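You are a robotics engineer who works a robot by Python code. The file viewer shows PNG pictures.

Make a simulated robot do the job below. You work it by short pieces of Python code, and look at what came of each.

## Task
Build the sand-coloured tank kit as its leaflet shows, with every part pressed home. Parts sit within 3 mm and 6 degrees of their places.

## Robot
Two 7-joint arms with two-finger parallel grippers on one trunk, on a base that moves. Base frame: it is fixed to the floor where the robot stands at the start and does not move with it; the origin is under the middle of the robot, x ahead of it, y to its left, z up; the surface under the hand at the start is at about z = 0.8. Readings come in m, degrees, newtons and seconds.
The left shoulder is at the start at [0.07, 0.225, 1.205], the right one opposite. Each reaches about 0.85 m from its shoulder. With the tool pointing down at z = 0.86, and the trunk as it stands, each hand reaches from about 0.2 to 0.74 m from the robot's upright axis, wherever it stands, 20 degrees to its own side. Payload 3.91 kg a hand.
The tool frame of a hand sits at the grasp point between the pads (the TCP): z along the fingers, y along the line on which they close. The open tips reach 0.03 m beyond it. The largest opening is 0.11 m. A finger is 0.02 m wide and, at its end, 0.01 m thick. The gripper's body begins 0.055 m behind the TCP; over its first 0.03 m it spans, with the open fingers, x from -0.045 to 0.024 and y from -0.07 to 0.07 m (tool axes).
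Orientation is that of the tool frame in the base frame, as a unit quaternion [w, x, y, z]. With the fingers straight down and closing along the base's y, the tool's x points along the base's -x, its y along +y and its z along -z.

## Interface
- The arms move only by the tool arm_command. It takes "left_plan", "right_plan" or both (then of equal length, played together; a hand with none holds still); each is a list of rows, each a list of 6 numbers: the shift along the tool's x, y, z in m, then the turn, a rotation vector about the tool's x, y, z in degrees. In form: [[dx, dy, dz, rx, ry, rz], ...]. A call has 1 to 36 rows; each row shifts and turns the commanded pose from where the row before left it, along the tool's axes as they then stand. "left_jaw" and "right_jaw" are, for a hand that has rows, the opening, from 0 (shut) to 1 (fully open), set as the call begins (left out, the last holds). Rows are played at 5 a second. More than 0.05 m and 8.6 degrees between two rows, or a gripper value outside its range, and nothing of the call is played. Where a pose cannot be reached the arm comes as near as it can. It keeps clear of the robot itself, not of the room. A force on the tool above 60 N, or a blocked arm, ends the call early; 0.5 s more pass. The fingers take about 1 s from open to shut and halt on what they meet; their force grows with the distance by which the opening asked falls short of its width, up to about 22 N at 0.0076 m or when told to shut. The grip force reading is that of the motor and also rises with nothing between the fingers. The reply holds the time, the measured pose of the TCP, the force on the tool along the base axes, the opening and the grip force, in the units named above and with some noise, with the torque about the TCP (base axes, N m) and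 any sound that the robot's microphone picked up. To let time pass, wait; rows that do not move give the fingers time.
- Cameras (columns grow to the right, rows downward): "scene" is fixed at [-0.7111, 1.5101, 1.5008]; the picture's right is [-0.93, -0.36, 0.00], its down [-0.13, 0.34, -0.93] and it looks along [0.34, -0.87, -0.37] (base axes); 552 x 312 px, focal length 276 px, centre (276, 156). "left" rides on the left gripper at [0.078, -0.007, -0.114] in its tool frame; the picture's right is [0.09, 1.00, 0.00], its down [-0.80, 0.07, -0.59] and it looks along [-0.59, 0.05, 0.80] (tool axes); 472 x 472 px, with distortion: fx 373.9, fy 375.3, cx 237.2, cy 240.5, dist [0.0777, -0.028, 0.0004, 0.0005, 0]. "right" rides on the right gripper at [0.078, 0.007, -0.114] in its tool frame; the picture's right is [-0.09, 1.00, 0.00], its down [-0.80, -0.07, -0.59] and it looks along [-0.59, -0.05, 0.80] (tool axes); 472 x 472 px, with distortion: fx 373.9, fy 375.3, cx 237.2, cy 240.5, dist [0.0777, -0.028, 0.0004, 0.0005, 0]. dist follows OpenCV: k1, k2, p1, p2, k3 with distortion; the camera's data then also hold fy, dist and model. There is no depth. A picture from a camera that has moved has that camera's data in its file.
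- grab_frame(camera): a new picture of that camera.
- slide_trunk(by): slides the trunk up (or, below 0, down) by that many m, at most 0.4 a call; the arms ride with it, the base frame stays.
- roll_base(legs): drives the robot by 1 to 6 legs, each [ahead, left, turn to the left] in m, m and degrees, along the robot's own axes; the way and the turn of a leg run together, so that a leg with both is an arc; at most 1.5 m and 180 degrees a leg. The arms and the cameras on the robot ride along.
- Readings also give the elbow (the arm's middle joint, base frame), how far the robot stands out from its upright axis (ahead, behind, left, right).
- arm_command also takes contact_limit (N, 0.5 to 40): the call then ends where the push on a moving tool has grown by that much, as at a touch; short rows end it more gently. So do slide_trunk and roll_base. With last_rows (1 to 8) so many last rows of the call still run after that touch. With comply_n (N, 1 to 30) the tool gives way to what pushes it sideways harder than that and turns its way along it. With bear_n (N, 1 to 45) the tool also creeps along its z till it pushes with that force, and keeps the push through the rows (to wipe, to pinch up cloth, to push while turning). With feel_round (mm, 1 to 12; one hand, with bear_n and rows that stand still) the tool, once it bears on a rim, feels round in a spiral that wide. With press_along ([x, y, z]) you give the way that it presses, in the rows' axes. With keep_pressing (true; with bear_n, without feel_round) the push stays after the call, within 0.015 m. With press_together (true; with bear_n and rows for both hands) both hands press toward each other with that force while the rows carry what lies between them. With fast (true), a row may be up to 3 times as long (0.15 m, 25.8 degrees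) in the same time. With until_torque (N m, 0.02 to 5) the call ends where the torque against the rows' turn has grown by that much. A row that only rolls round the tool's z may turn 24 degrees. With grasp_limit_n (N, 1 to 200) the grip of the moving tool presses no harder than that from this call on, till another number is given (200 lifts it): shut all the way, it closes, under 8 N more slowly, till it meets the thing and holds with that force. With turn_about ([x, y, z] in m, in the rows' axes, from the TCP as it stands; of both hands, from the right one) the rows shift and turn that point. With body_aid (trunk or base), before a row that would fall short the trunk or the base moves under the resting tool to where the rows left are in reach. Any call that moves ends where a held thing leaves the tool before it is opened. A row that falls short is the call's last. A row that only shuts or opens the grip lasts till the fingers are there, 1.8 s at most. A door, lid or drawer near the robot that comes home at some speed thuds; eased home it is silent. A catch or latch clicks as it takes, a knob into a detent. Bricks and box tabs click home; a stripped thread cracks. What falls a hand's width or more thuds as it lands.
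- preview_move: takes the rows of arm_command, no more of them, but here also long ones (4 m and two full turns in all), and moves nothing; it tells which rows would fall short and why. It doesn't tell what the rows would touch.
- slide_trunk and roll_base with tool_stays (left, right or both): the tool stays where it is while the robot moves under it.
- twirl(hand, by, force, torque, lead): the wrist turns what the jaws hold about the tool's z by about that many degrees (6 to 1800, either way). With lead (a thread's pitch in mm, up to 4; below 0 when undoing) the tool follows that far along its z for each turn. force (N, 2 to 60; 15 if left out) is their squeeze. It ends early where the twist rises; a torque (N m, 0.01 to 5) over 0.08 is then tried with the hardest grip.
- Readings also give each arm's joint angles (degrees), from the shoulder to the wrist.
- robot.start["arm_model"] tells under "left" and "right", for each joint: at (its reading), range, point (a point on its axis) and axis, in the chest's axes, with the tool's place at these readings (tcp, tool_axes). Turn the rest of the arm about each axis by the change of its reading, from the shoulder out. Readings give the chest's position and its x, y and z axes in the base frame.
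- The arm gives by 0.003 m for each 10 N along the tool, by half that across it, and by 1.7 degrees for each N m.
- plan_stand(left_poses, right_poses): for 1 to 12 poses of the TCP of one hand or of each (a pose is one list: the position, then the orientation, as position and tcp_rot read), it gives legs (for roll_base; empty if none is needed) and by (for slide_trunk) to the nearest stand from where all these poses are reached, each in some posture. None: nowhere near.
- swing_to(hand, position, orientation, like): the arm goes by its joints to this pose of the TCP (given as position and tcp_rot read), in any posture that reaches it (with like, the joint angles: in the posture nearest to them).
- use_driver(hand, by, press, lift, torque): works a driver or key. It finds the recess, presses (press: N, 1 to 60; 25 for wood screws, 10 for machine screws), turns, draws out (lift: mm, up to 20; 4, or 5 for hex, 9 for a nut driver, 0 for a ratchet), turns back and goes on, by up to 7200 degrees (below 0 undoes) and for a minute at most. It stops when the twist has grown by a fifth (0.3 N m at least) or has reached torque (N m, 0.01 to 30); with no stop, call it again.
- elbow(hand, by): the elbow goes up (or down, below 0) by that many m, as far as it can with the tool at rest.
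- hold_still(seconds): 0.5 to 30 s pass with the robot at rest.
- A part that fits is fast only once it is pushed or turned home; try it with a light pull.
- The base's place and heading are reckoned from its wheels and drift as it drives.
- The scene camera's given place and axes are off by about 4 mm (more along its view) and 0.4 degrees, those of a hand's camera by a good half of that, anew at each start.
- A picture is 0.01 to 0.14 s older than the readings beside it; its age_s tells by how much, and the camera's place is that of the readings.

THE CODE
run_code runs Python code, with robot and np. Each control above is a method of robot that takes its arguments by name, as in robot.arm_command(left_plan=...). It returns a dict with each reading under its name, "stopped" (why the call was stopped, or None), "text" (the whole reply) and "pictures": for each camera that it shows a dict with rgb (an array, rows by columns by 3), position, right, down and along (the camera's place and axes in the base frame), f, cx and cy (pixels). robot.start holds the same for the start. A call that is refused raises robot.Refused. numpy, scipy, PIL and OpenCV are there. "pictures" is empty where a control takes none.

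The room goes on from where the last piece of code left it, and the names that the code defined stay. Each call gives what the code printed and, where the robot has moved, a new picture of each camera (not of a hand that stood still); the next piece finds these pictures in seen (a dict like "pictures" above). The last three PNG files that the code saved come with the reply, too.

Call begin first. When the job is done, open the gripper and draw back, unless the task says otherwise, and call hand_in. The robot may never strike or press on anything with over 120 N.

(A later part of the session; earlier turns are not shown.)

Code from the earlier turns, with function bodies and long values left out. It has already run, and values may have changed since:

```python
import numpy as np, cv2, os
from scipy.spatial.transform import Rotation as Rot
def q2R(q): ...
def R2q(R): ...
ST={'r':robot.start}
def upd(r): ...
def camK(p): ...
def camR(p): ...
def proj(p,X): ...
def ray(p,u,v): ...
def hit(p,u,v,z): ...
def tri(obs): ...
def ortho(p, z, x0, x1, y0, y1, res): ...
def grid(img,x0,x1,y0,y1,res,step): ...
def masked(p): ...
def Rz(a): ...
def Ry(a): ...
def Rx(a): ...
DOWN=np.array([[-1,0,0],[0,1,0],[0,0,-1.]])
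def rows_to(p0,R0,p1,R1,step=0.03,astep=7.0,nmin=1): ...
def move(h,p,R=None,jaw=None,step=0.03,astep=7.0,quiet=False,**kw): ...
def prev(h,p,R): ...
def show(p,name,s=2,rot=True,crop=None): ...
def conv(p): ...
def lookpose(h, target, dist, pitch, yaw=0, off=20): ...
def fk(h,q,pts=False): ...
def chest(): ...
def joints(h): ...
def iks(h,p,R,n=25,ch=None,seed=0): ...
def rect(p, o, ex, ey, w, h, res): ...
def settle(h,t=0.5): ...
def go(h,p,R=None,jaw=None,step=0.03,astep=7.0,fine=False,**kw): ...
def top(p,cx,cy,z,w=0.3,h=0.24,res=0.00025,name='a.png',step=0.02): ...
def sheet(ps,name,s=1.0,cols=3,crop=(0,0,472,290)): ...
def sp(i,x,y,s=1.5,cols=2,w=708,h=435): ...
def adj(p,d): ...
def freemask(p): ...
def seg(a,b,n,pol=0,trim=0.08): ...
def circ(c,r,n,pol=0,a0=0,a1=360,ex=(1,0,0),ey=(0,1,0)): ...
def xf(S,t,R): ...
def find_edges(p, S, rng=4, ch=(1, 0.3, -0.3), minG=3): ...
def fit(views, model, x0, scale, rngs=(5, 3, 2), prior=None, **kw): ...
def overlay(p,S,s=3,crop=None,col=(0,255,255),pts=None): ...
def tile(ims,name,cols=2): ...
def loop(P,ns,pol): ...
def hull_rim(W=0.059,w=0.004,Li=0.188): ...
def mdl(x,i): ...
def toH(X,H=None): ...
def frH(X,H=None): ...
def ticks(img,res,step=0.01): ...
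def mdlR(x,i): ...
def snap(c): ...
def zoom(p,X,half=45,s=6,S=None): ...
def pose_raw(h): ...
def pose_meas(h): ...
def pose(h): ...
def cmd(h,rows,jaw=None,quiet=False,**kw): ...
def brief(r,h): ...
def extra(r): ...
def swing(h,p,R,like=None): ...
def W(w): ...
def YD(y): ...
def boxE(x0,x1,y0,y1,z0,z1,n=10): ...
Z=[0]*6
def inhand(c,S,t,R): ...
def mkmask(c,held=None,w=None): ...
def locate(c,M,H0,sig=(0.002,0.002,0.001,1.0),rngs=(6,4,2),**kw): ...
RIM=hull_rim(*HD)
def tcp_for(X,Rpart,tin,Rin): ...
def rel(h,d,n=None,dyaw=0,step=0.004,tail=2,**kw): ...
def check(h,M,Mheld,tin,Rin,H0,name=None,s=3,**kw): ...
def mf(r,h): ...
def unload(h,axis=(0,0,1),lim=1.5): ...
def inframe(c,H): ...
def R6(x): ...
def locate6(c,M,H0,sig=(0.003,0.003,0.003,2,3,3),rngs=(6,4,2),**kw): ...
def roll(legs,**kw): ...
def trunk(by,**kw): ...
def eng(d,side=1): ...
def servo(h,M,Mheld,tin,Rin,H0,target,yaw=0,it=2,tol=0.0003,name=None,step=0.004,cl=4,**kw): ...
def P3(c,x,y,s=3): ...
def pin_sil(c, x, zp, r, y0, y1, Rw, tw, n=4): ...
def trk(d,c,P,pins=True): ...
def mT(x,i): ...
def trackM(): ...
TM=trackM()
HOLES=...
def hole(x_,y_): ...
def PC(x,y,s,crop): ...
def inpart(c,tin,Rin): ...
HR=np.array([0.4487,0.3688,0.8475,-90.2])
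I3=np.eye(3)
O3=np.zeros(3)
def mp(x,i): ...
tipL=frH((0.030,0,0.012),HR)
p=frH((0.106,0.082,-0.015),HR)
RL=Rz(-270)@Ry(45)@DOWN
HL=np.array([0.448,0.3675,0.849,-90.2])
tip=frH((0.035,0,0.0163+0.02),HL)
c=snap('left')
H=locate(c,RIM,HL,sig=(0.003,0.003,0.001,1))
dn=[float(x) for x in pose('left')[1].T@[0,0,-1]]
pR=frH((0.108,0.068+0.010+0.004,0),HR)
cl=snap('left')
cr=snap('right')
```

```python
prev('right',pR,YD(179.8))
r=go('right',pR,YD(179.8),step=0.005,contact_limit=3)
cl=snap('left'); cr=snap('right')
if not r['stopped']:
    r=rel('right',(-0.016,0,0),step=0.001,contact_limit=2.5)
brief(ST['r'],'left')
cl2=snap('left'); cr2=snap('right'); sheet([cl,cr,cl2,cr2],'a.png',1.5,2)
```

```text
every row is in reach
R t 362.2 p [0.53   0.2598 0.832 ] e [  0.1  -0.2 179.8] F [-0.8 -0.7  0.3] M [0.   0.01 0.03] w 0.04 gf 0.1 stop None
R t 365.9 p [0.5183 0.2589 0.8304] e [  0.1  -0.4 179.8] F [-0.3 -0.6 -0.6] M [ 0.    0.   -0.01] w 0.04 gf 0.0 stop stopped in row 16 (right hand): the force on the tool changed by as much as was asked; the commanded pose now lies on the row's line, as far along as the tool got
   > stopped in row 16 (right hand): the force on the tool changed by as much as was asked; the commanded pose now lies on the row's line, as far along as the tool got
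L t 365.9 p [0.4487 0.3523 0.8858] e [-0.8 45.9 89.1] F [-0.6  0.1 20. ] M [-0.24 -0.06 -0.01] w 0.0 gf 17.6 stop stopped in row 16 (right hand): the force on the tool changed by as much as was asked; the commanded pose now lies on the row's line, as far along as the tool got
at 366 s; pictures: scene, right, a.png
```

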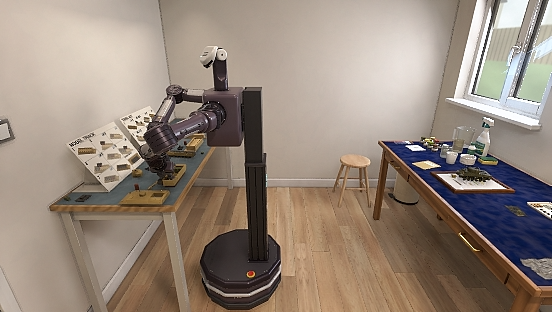

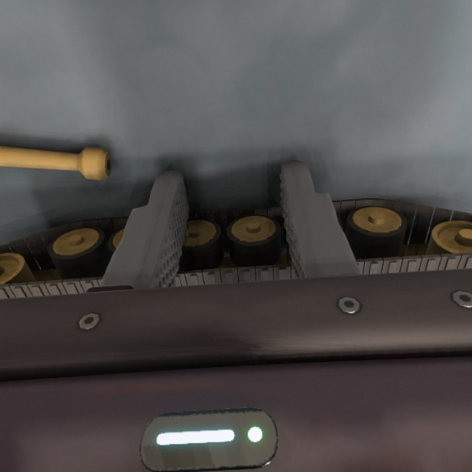

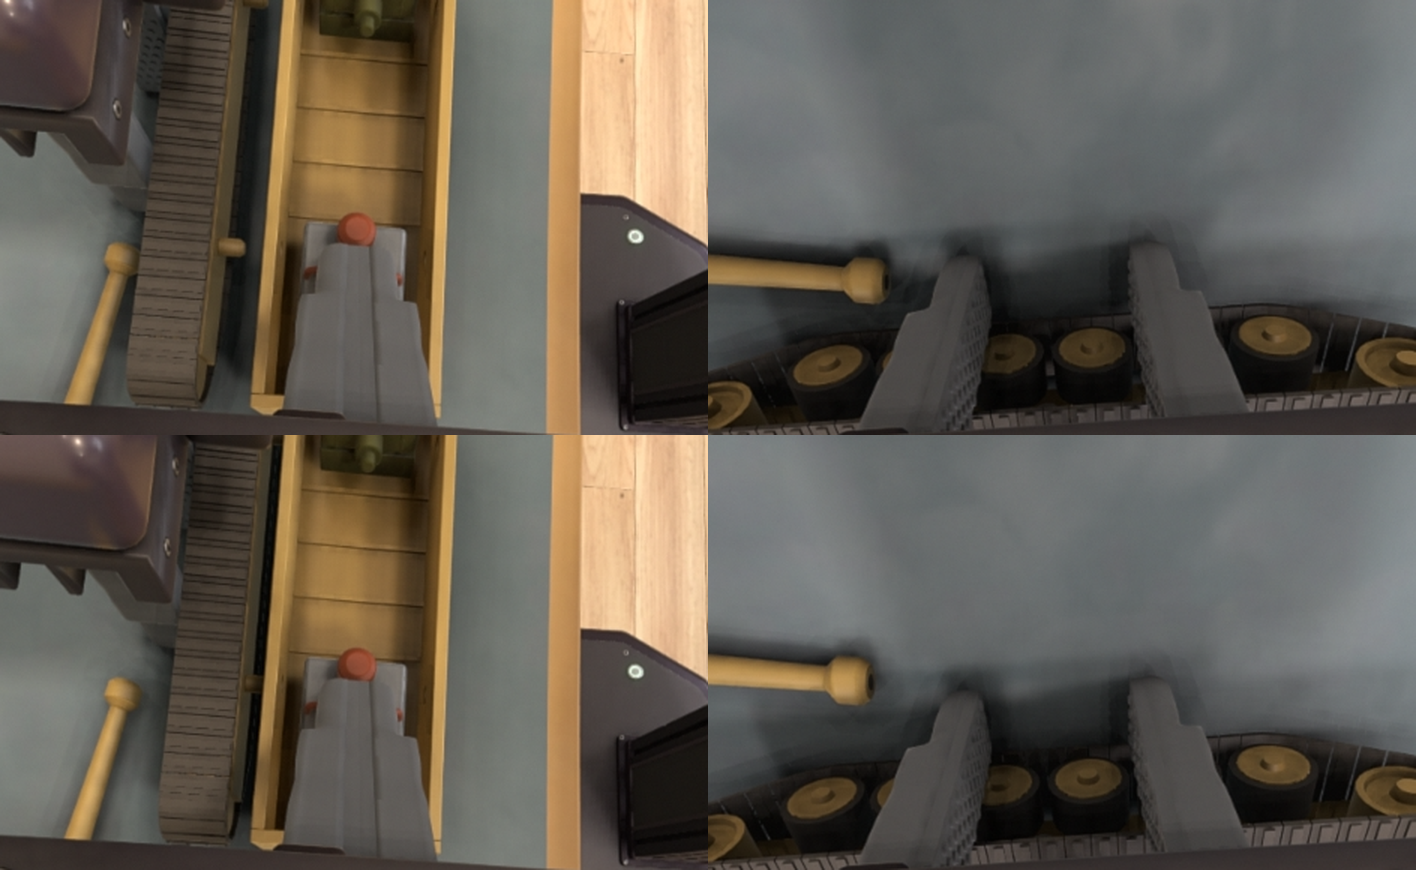

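```python
def pin_check(c,H0,xs,side=1,z=-0.0196,y0=0.031,y1=0.036,name='a.png'):
    mkmask(c); H=locate(c,RIM,H0,sig=(0.002,0.002,0.001,1)); q=inframe(c,H)
    ya,yb=sorted((side*y0,side*y1))
    f=lambda x,i:(q,np.vstack([pin_sil(q,x[k],z,0.0029,ya,yb,I3,O3,5) for k in range(len(xs))])*[1,1,1,1,1,1,0])
    x=fit(1,f,xs,[0.001]*len(xs),(4,2),ch=(1,0,-1),minG=1.5); print('pin x',np.round(x*1000,2))
    tile([zoom(q,(x_,side*0.03,-0.017),50,6,np.vstack([f(x,0)[1],RIM,HOLES])) for x_ in xs],name,2)
    return x,H
x_,HL=pin_check(cl2,H,[0.0565],y0=0.0325,y1=0.0365)
```

```text
n 71 med res 0.1
located [  0.4487   0.3675   0.8496 -90.2689]
n 10 med res 0.61
pin x [55.98]
at 366 s; pictures: a.png
```

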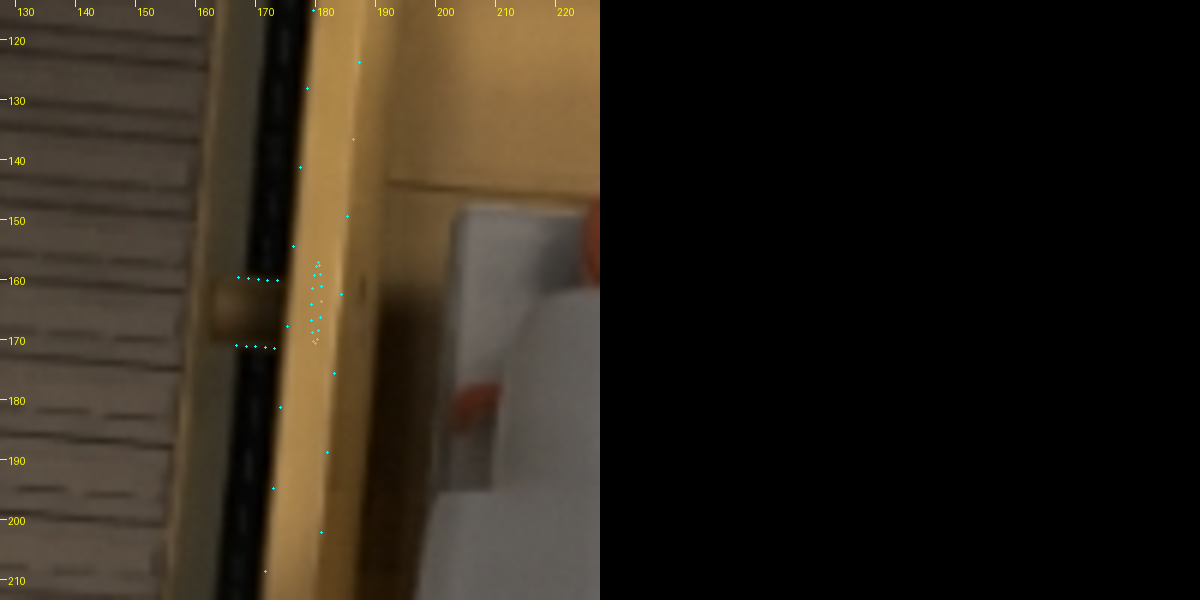

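```python
L=[]
u0=pose('right')[0][0]
for i in range(3):
    r=cmd('right',[Z]*(4 if i==0 else 1)+[[0,0,-0.00025,0,0,0]]*6+[Z]*3,bear_n=4,press_along=[-1,0,0])
    print('left F',mf(r,'left'))
    L+= [snap('left'),snap('right')]
    if pose('right')[0][0]<u0-0.003: break
sheet(L,'a.png',1.5,2)
```

```text
R t 368.8 p [0.5161 0.2598 0.8318] e [  0.   -0.3 179.6] F [ 2.3 -0.8 -1. ] M [-0.    0.02 -0.1 ] w 0.04 gf 0.5 stop None
left F [-0.38 -0.16 19.9 ]
R t 371.1 p [0.5147 0.2601 0.8334] e [  0.1  -0.3 179.6] F [ 3.6  0.8 -0.3] M [-0.04  0.01 -0.09] w 0.0401 gf 0.0 stop None
left F [-0.52  0.18 20.14]
at 371 s; pictures: scene, right, a.png
```

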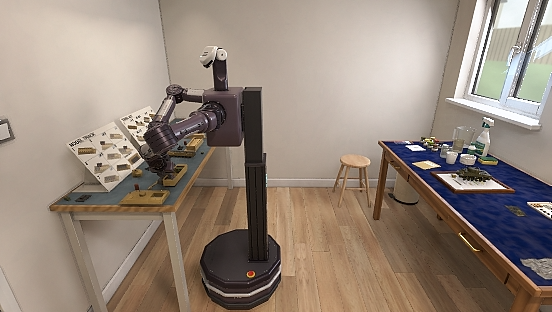

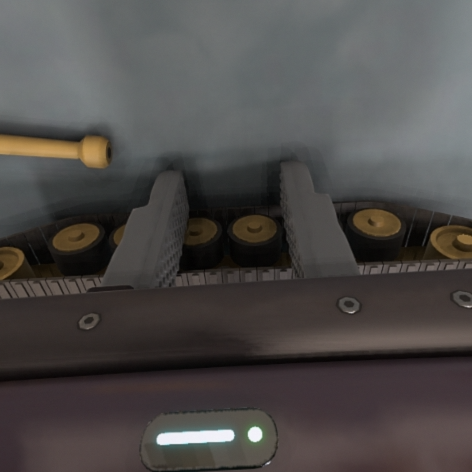

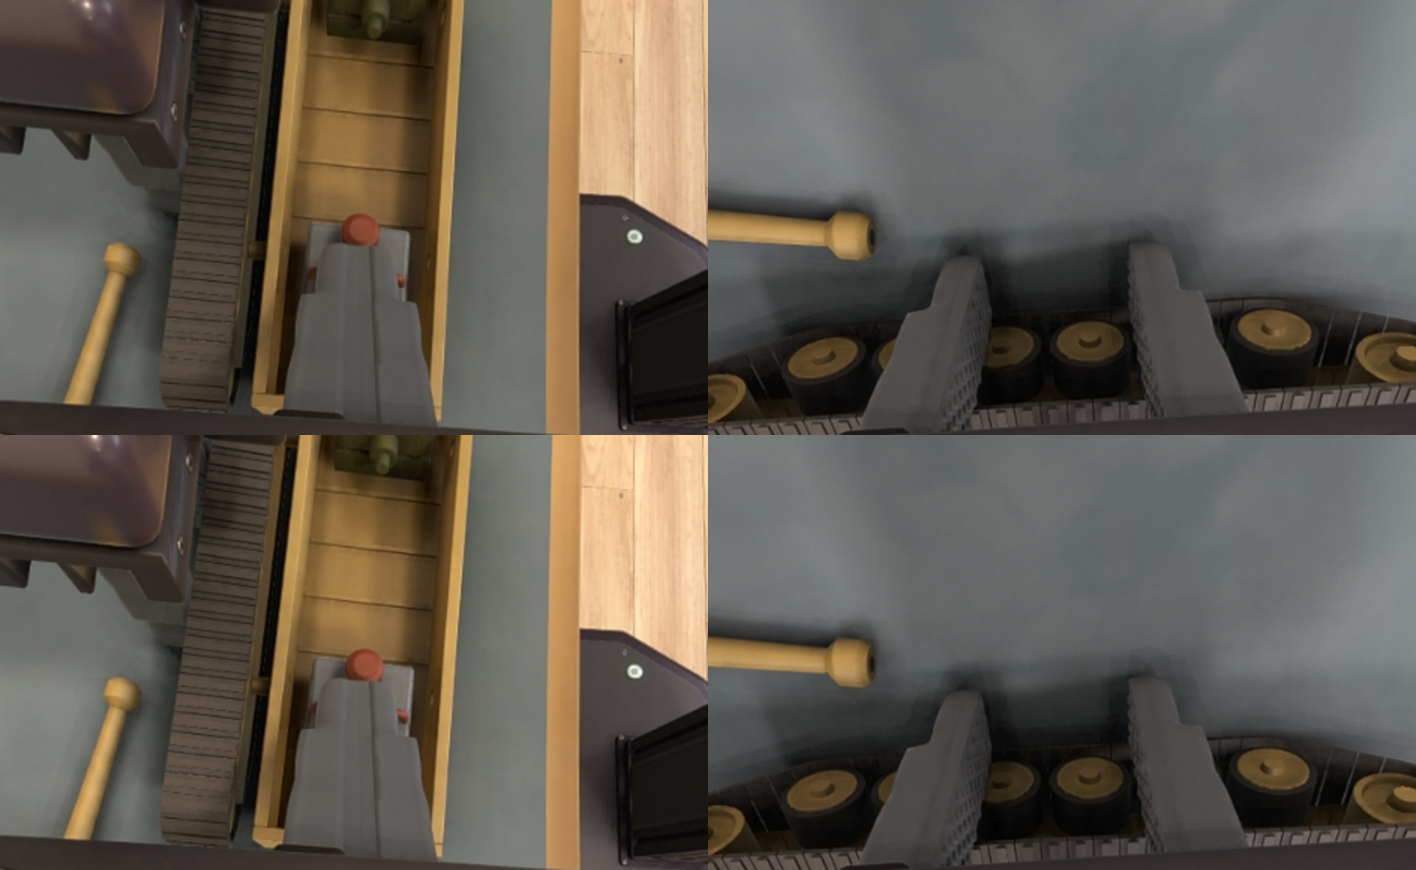

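```python
c=L[2]; mkmask(c); H=locate(c,RIM,HL+[0,0,0,-1.5],sig=(0.003,0.002,0.001,2),rngs=(8,5,3,2))
q=inframe(c,H)
TP=np.array([0.1043,0.029+0.0094,-0.0465,180])
overlay(q,np.vstack([RIM,HOLES,xf(TM,TP[:3],Rz(TP[3]))]),4,(60,0,330,290)).save('a.png')
tile([overlay(k,None,3,(0,140,472,300)) for k in (cr2,L[1],L[3])],'b.png',1)
```

```text
n 70 med res 0.12
located [  0.448    0.3675   0.8496 -92.2208]
at 371 s; pictures: a.png, b.png
```

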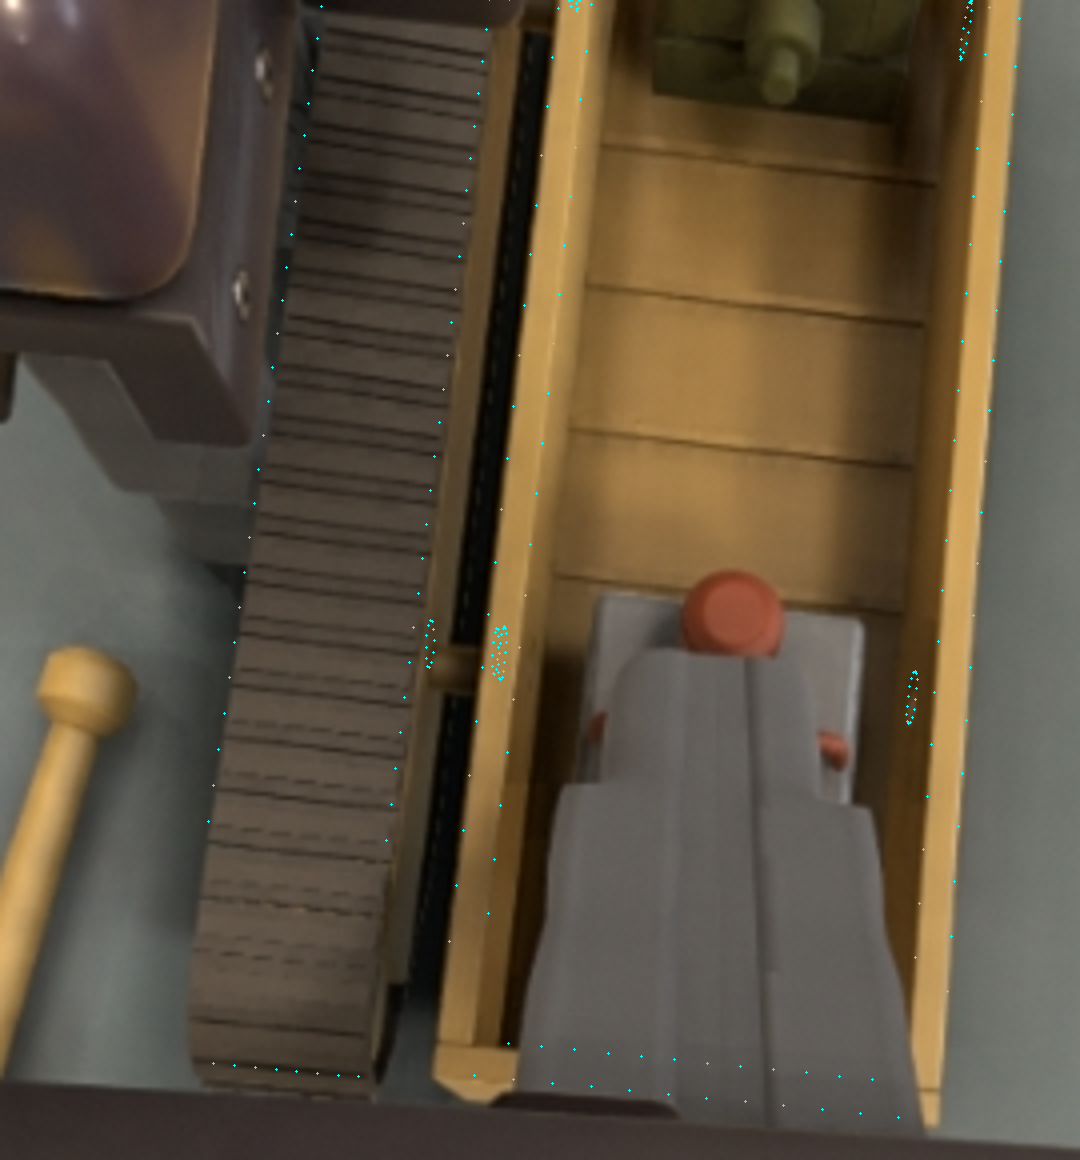

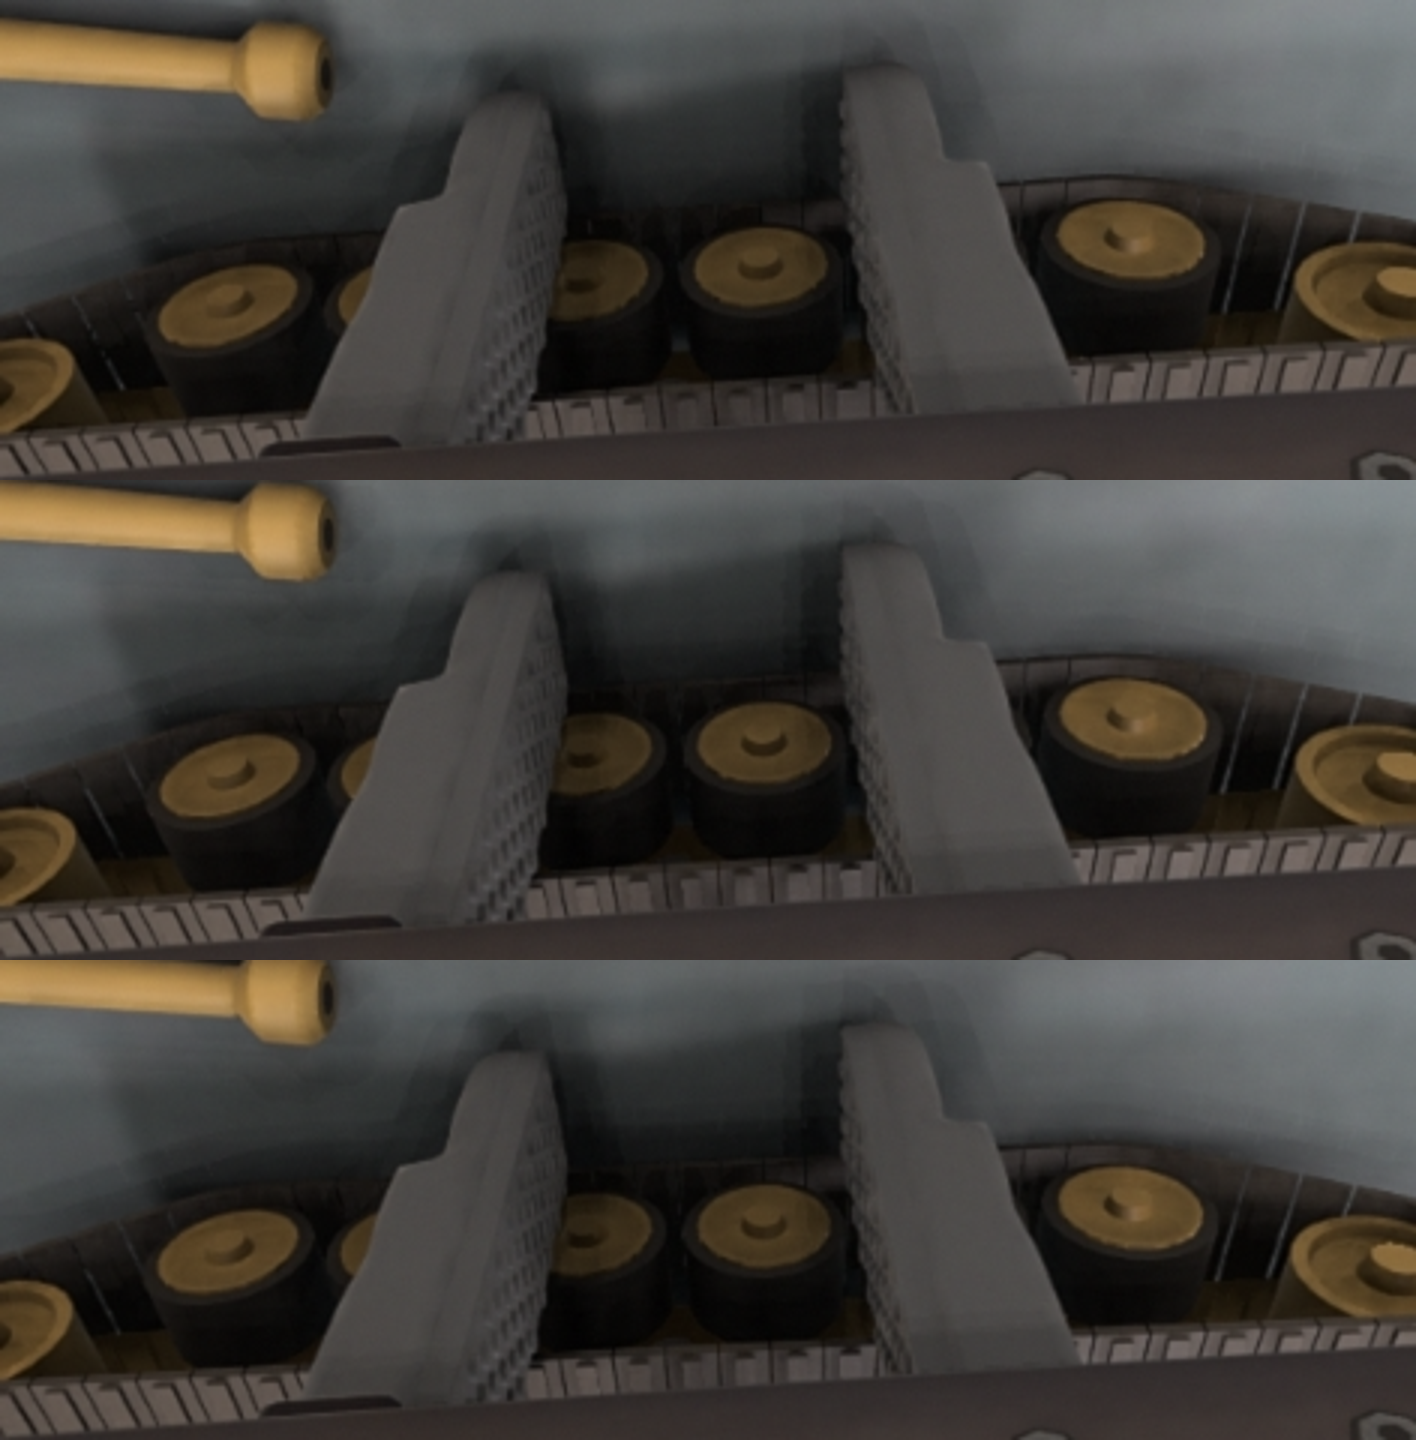

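```python
rel('right',(0.006,0,0))
rel('right',(0,0,0.08),step=0.01)
go('right',(0.46,0.19,0.92),YD(179.8),jaw=0)
Hn=np.array([0.4487,0.3690,0.8475,-92.2])
pN=frH((0.172,-0.029-0.010-0.006,0),Hn); pN[2]=0.7993+0.03+0.022
go('right',(pN[0],pN[1],0.92),YD(179.8))
r=go('right',pN,YD(179.8),step=0.008,contact_limit=3)
def hullL(H0,**kw):
    c=snap('left'); mkmask(c); return locate(c,RIM,H0,sig=(0.003,0.002,0.001,2),rngs=(6,4,2),**kw),c
H,c=hullL(H)
for i in range(8):
    err=-90.2-H[3]
    if err<0.2: break
    r=rel('right',(min(0.004,max(0.001,np.radians(err)*0.14*0.8)),0,0),step=0.001,contact_limit=6)
    H,c=hullL(H)
sheet([c,snap('right')],'a.png',1.5,2)
```

```text
R t 372.4 p [0.5183 0.2604 0.8329] e [  0.1  -0.4 179.7] F [ 0.1  0.2 -0.1] M [0.02 0.02 0.02] w 0.0399 gf 0.0 stop None
R t 374.8 p [0.5181 0.26   0.913 ] e [  0.1  -0.4 179.8] F [ 0.3 -0.3 -0.3] M [-0.01 -0.04  0.  ] w 0.0399 gf 0.2 stop None
R t 376.3 p [0.4601 0.1895 0.9193] e [ -0.2  -0.  179.8] F [ 0.4  0.5 -0.2] M [ 0.01 -0.03  0.  ] w 0.0 gf 16.6 stop None
R t 378.1 p [0.3974 0.1994 0.9201] e [ -0.1  -0.  179.8] F [0.2 0.3 0.3] M [-0.02  0.02  0.  ] w 0.0 gf 16.8 stop None
R t 381.3 p [0.3981 0.199  0.8513] e [  0.2   0.  179.9] F [-0.1 -0.5  0.4] M [-0.02  0.02  0.02] w 0.0 gf 16.8 stop None
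n 70 med res 0.11
located [  0.4481   0.3675   0.8496 -92.2408]
R t 382.7 p [0.4022 0.1991 0.8515] e [  0.3   0.  179.8] F [0.4 0.  0.4] M [-0.02 -0.   -0.01] w 0.0 gf 16.7 stop None
n 70 med res 0.11
located [  0.4481   0.3675   0.8496 -92.253 ]
R t 384.3 p [0.405  0.1968 0.8514] e [  0.3   0.  179.8] F [-1.4 -0.1  1.5] M [ 0.01  0.06 -0.03] w 0.0 gf 16.8 stop None
n 69 med res 0.1
located [  0.4479   0.3675   0.8496 -91.3453]
R t 385.5 p [0.4073 0.1975 0.8514] e [  0.3   0.  179.8] F [-0.7 -1.1 -0.2] M [-0.05  0.05 -0.01] w 0.0 gf 16.4 stop None
n 70 med res 0.07
located [  0.4477   0.3675   0.8496 -90.3303]
at 386 s; pictures: scene, right, a.png
```

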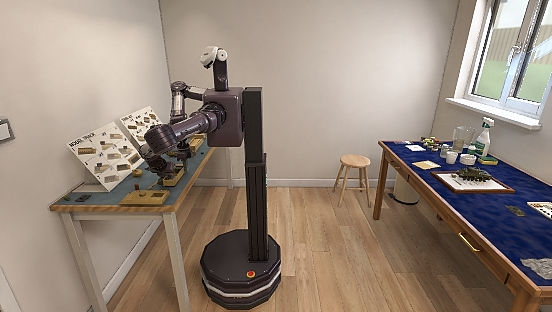

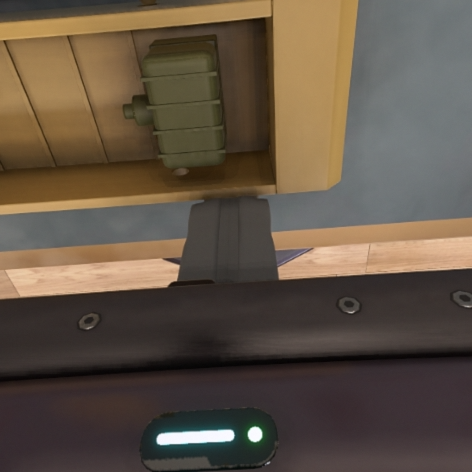

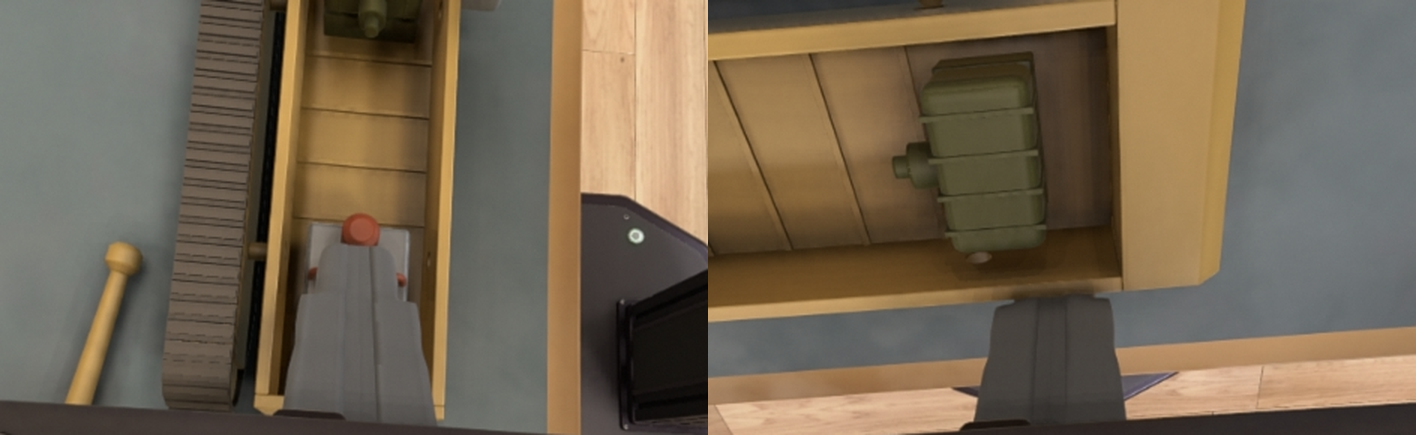

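```python
rel('right',(-0.004,0,0))
rel('right',(0,0,0.07),step=0.012)
p,R=lookpose('right',(0.485,0.215,0.83),0.22,-14,180,off=18); print(p)
go('right',p,R,jaw=W(0.064))
c=snap('right')
x_,HR=pin_check(c,[0.4487,0.3690,0.8472,-90.3],[0.0565,0.152],y0=0.0315,y1=0.036)
```

```text
R t 386.4 p [0.4034 0.1977 0.8512] e [  0.3   0.  179.8] F [ 1.1  0.  -0.4] M [-0.04 -0.02  0.03] w 0.0 gf 16.6 stop None
R t 388.1 p [0.4035 0.1978 0.9216] e [  0.3   0.1 179.9] F [0.3 0.1 0.2] M [-0.03 -0.03  0.03] w 0.0 gf 16.7 stop None
[0.45224245 0.222      0.91998047]
R t 389.1 p [0.453  0.2221 0.9197] e [  -0.1   14.1 -179.9] F [ 0.3  0.1 -0.7] M [0.02 0.03 0.03] w 0.0639 gf 0.1 stop None
n 84 med res 0.05
located [  0.4498   0.371    0.8471 -90.3247]
n 20 med res 0.19
pin x [ 56.16 152.31]
at 389 s; pictures: scene, right, a.png
```

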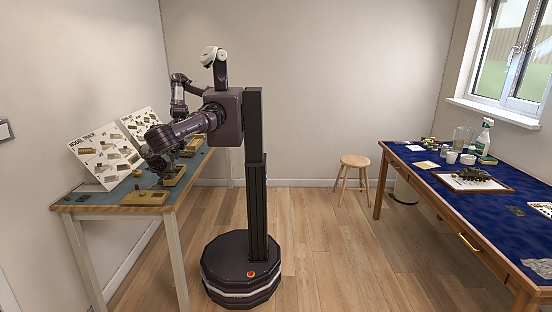

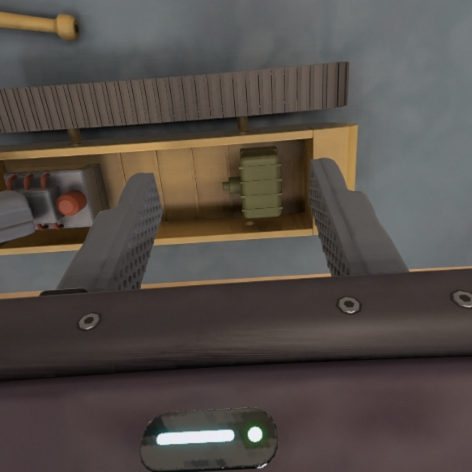

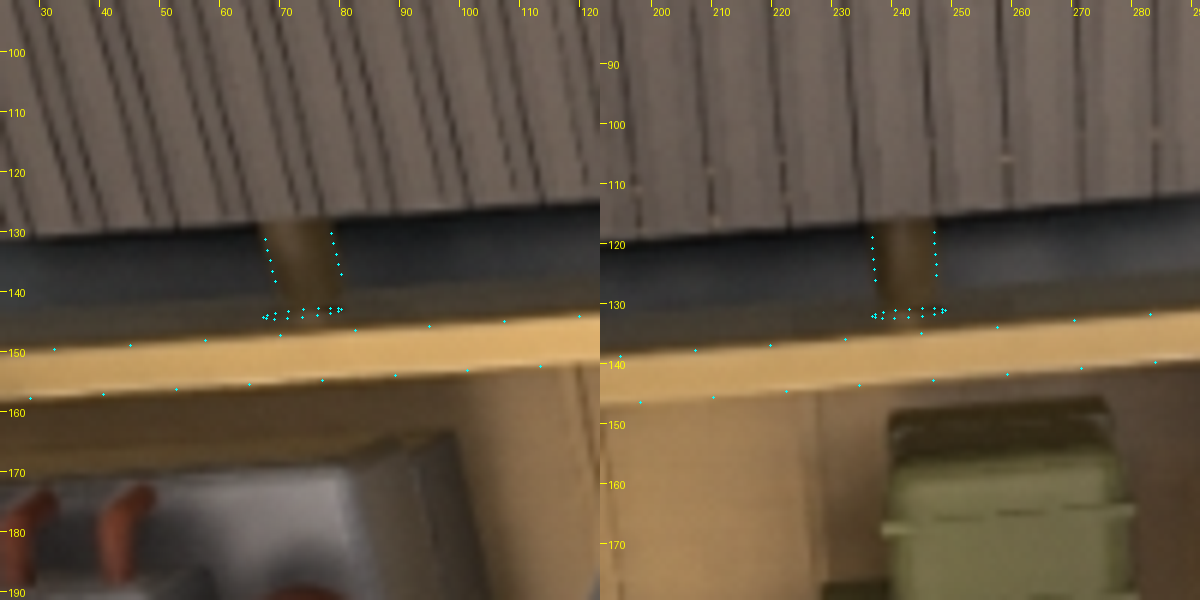

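```python
HR=np.array([0.4493,0.3700,0.8472,-90.3])
RP=Rz(179.7)@Ry(-7)@DOWN
edge=frH((0.1166,0.029+0.0094+0.0208+0.003,0),HR); edge[2]=0.7993+0.0035
pP=edge-RP@[-0.01,0,0.03]; print(pP)
go('right',pP+[0.003,0,0.075],RP,jaw=W(0.039))
r=go('right',pP,RP,step=0.005,contact_limit=3)
cr=snap('right'); H,cl=hullL(H)
TP=frH((0.1043,0.029+0.0094,0),HR); TP[2]=0.7993
hub=np.vstack([circ((x_,-0.0208,0.0125),0.0025,10,ex=(1,0,0),ey=(0,0,1)) for x_ in (-0.0615,-0.037,-0.0123,0.0123,0.037,0.0615)])
tile([overlay(cr,xf(np.vstack([hub,TM]),TP,Rz(HR[3]+180)),3,(0,130,472,300)),overlay(cl,None,2)],'a.png',1)
```

```text
[0.52446999 0.25300481 0.83135769]
R t 390.7 p [0.5257 0.2544 0.9089] e [ -0.3  -7.  179.7] F [ 0.7  0.2 -0.2] M [0.03 0.02 0.02] w 0.0391 gf 0.1 stop None
R t 394.7 p [0.5258 0.251  0.8309] e [  0.2  -7.  179.7] F [-0.3  0.6  0.9] M [0.08 0.01 0.03] w 0.0393 gf 0.0 stop stopped in row 18 (right hand): the force on the tool changed by as much as was asked; the commanded pose now lies on the row's line, as far along as the tool got
   > stopped in row 18 (right hand): the force on the tool changed by as much as was asked; the commanded pose now lies on the row's line, as far along as the tool got
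n 70 med res 0.1
located [  0.4477   0.3675   0.8495 -90.2987]
at 395 s; pictures: scene, right, a.png
```

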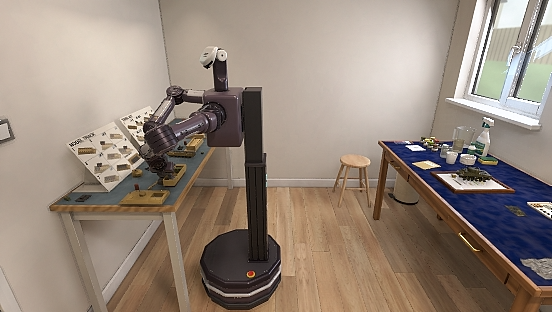

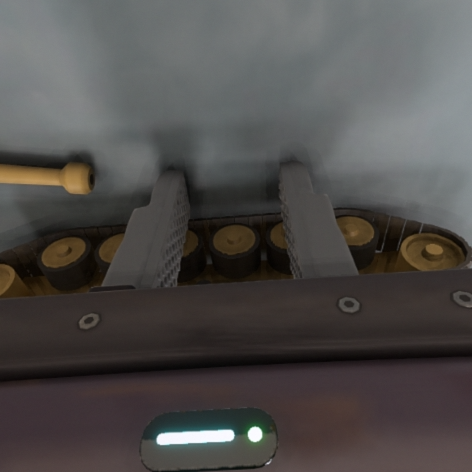

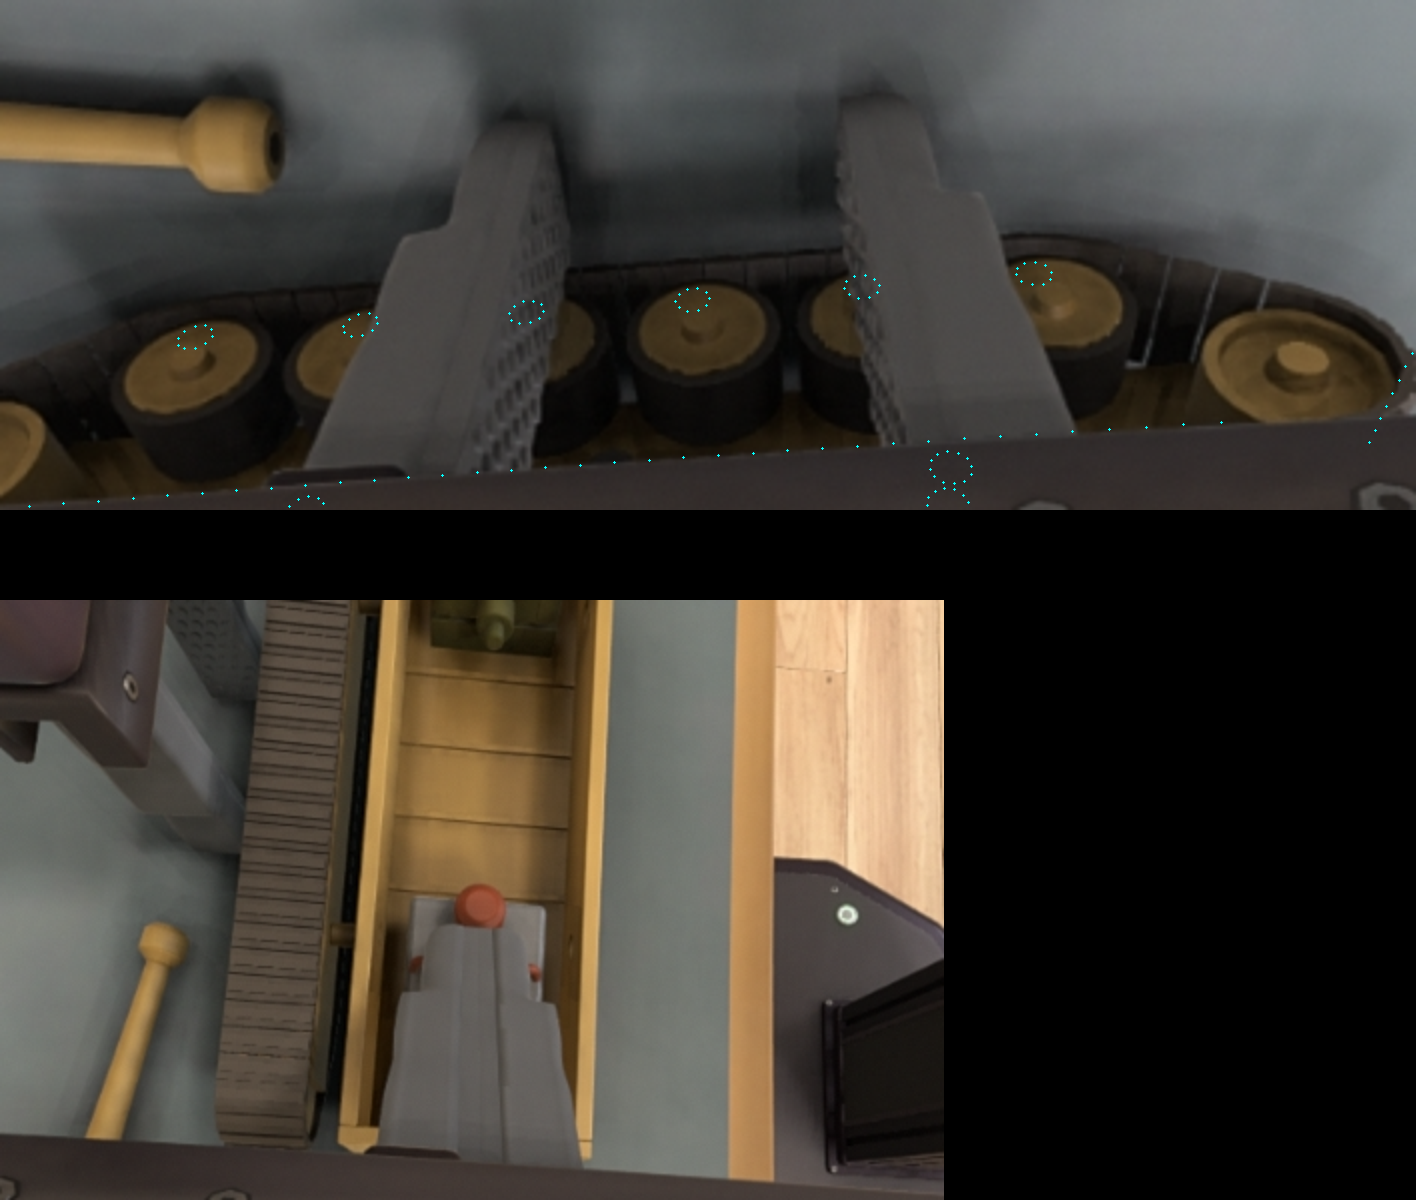

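```python
rel('right',(0,0,0.0012))
L=[]
for i in range(5):
    r=rel('right',(-0.002,0,0),step=0.0007,tail=3,contact_limit=2.5)
    H,c=hullL(H); L.append(c)
    if r['stopped'] or abs(H[3]+90.3)>0.5: break
tile([overlay(k,None,2.3,(80,0,280,290)) for k in L],'a.png',3)
```

```text
R t 395.4 p [0.5262 0.2509 0.8322] e [  0.2  -6.9 179.7] F [-0.4  0.5 -0.3] M [ 0.02 -0.01  0.02] w 0.0389 gf 0.1 stop None
R t 396.8 p [0.5242 0.251  0.8321] e [  0.2  -6.9 179.7] F [-0.7  0.3 -0.3] M [-0.02  0.01  0.01] w 0.0389 gf 0.0 stop None
n 70 med res 0.09
located [  0.4478   0.3675   0.8495 -90.3009]
R t 398.2 p [0.5223 0.2509 0.8321] e [  0.2  -6.9 179.7] F [-0.2  0.4  0.3] M [ 0.03 -0.02 -0.03] w 0.0389 gf 0.0 stop None
n 70 med res 0.1
located [  0.4478   0.3675   0.8495 -90.3046]
R t 399.6 p [0.5194 0.2528 0.8317] e [  0.2  -6.8 179.6] F [ 0.2  0.2 -0.2] M [-0.04 -0.01 -0.01] w 0.0389 gf 0.0 stop None
n 70 med res 0.09
located [  0.4477   0.3675   0.8495 -90.3086]
R t 401.0 p [0.5174 0.2525 0.8319] e [  0.1  -6.9 179.6] F [-0.2 -0.8  0.8] M [-0.   -0.01 -0.02] w 0.0389 gf 0.0 stop None
n 70 med res 0.1
located [  0.4478   0.3675   0.8494 -90.316 ]
R t 402.4 p [0.5153 0.2519 0.8319] e [  0.1  -6.9 179.6] F [-0.2 -0.3  0.4] M [ 0.01  0.01 -0.01] w 0.0389 gf 0.1 stop None
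n 70 med res 0.1
located [  0.4478   0.3675   0.8494 -90.3264]
at 402 s; pictures: scene, right, a.png
```

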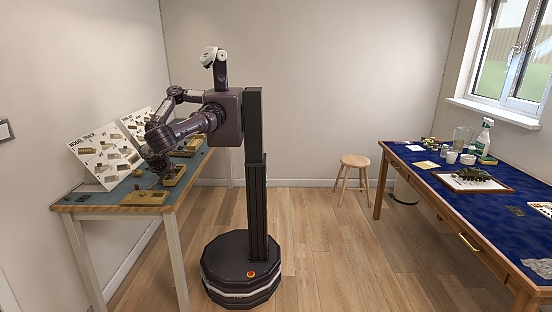

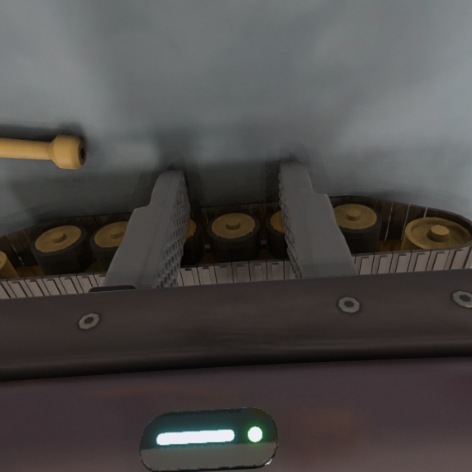

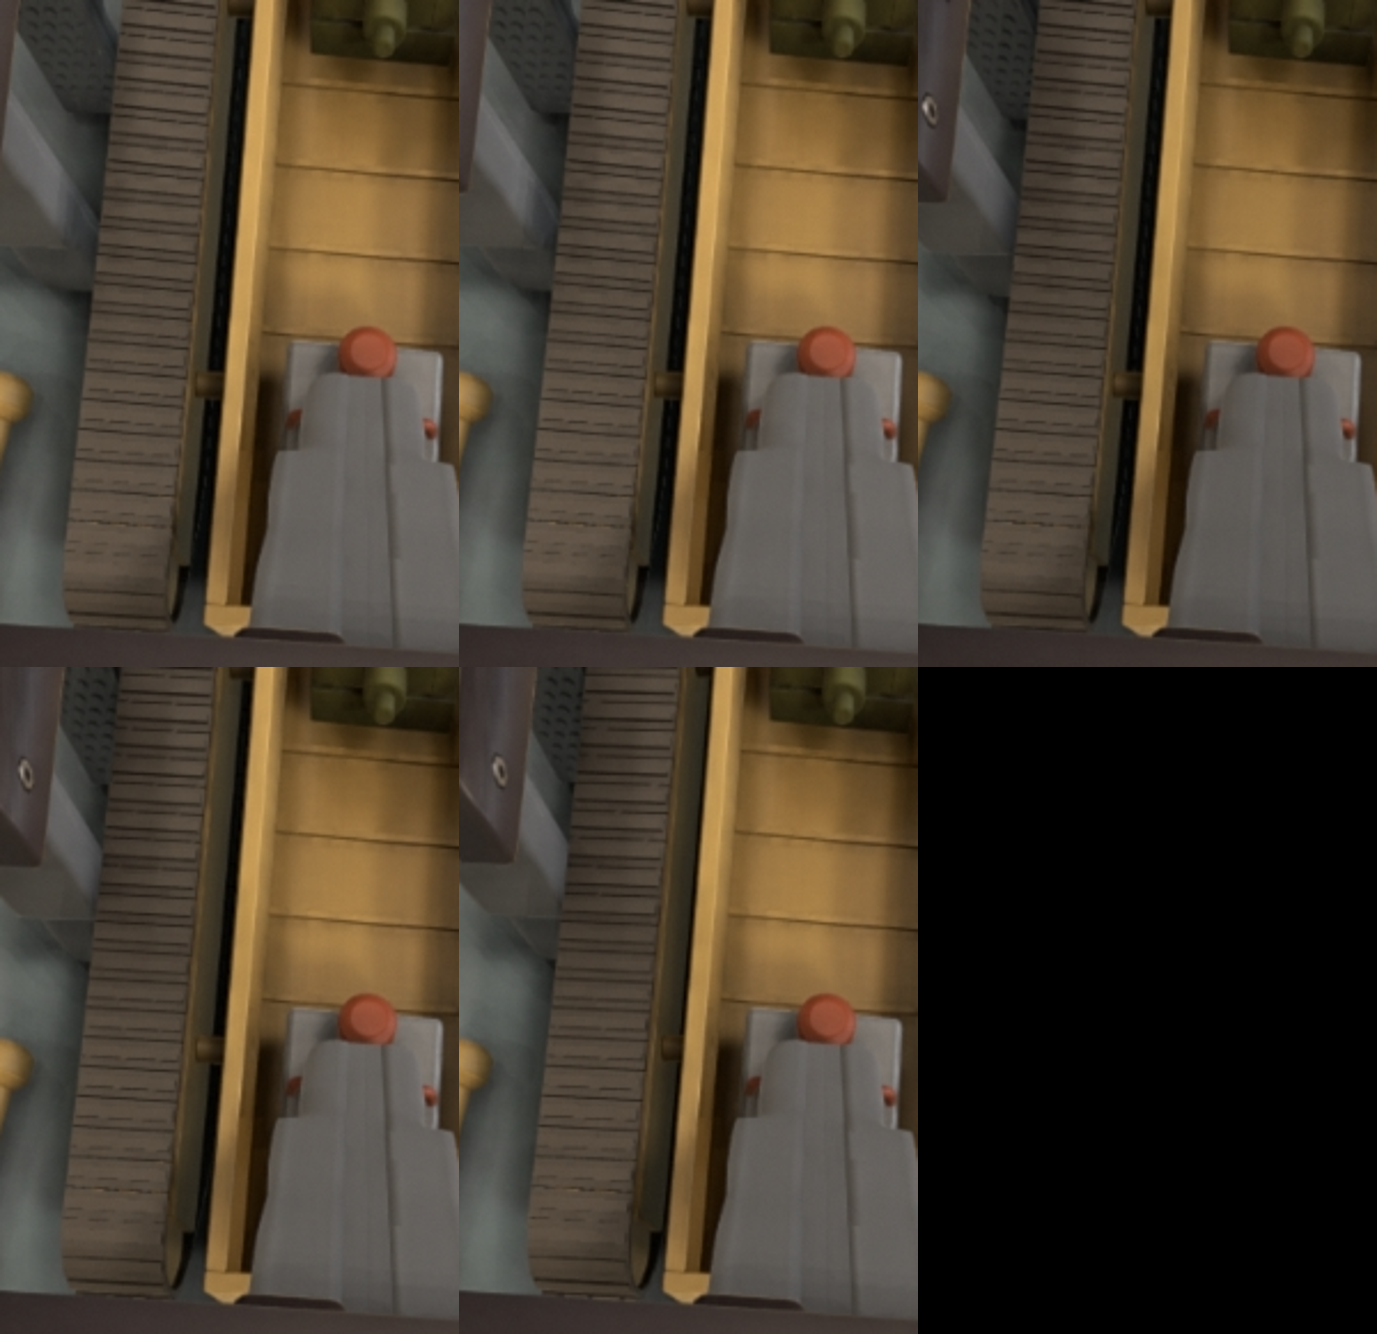

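```python
def about(h,pt_tool,d,dRw,n,tail=3,**kw):
    # turn by dRw (bench axes) about a tool point while that point shifts by d
    p,R=pose(h); pt=p+R@np.array(pt_tool); rv=Rot.from_matrix(dRw).as_rotvec(); rows=[]; pa,Ra=p.copy(),R.copy()
    for i in range(1,n+1):
        Rb=Rot.from_rotvec(rv*i/n).as_matrix()@R; pb=pt+np.array(d)*i/n-Rb@np.array(pt_tool)
        rows+=rows_to(pa,Ra,pb,Rb,1,100); pa,Ra=pb,Rb
    return cmd(h,rows+[Z]*tail,**kw)
L=[]
for i in range(2):
    r=rel('right',(-0.0015,0,0),step=0.0007,tail=3,contact_limit=2.5)
    H,c=hullL(H); L.append(c)
    if r['stopped'] or abs(H[3]+90.3)>0.5: break
else:
  for i in range(3):
    r=about('right',(-0.01,0,0.03),(-0.0003,0,0),Ry(-2.3),4,contact_limit=2.5)
    H,c=hullL(H); L.append(c)
    if r['stopped'] or abs(H[3]+90.3)>0.5: break
tile([overlay(k,None,2.3,(80,0,280,290)) for k in L],'a.png',3)
```

```text
R t 404.0 p [0.5136 0.2515 0.8321] e [  0.2  -6.9 179.7] F [-0.5  0.1  0.1] M [-0.02 -0.   -0.03] w 0.0389 gf 0.0 stop None
n 70 med res 0.07
located [  0.4478   0.3675   0.8493 -90.329 ]
R t 405.4 p [0.5122 0.2513 0.8321] e [  0.2  -6.9 179.6] F [-0.4 -0.3  0.7] M [-0.02  0.02  0.01] w 0.0389 gf 0.0 stop None
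n 70 med res 0.07
located [  0.4478   0.3675   0.8493 -90.3341]
R t 407.0 p [0.5109 0.2514 0.8324] e [  0.3  -4.7 179.6] F [1.1 0.2 0.1] M [-0.01  0.03 -0.02] w 0.0389 gf 0.0 stop None
n 70 med res 0.08
located [  0.4477   0.3675   0.8493 -90.3476]
R t 408.6 p [0.5094 0.2513 0.8327] e [  0.1  -2.4 179.6] F [-0.1 -0.8  0.2] M [-0.01  0.03 -0.02] w 0.0393 gf 0.1 stop None
n 70 med res 0.08
located [  0.4478   0.3675   0.8493 -90.3552]
R t 410.2 p [0.508  0.2513 0.8331] e [  0.3  -0.1 179.6] F [ 2.1 -0.3  0.7] M [0.03 0.01 0.02] w 0.0394 gf 0.7 stop None
n 71 med res 0.07
located [  0.4477   0.3675   0.8491 -90.3629]
at 410 s; pictures: scene, right, a.png
```

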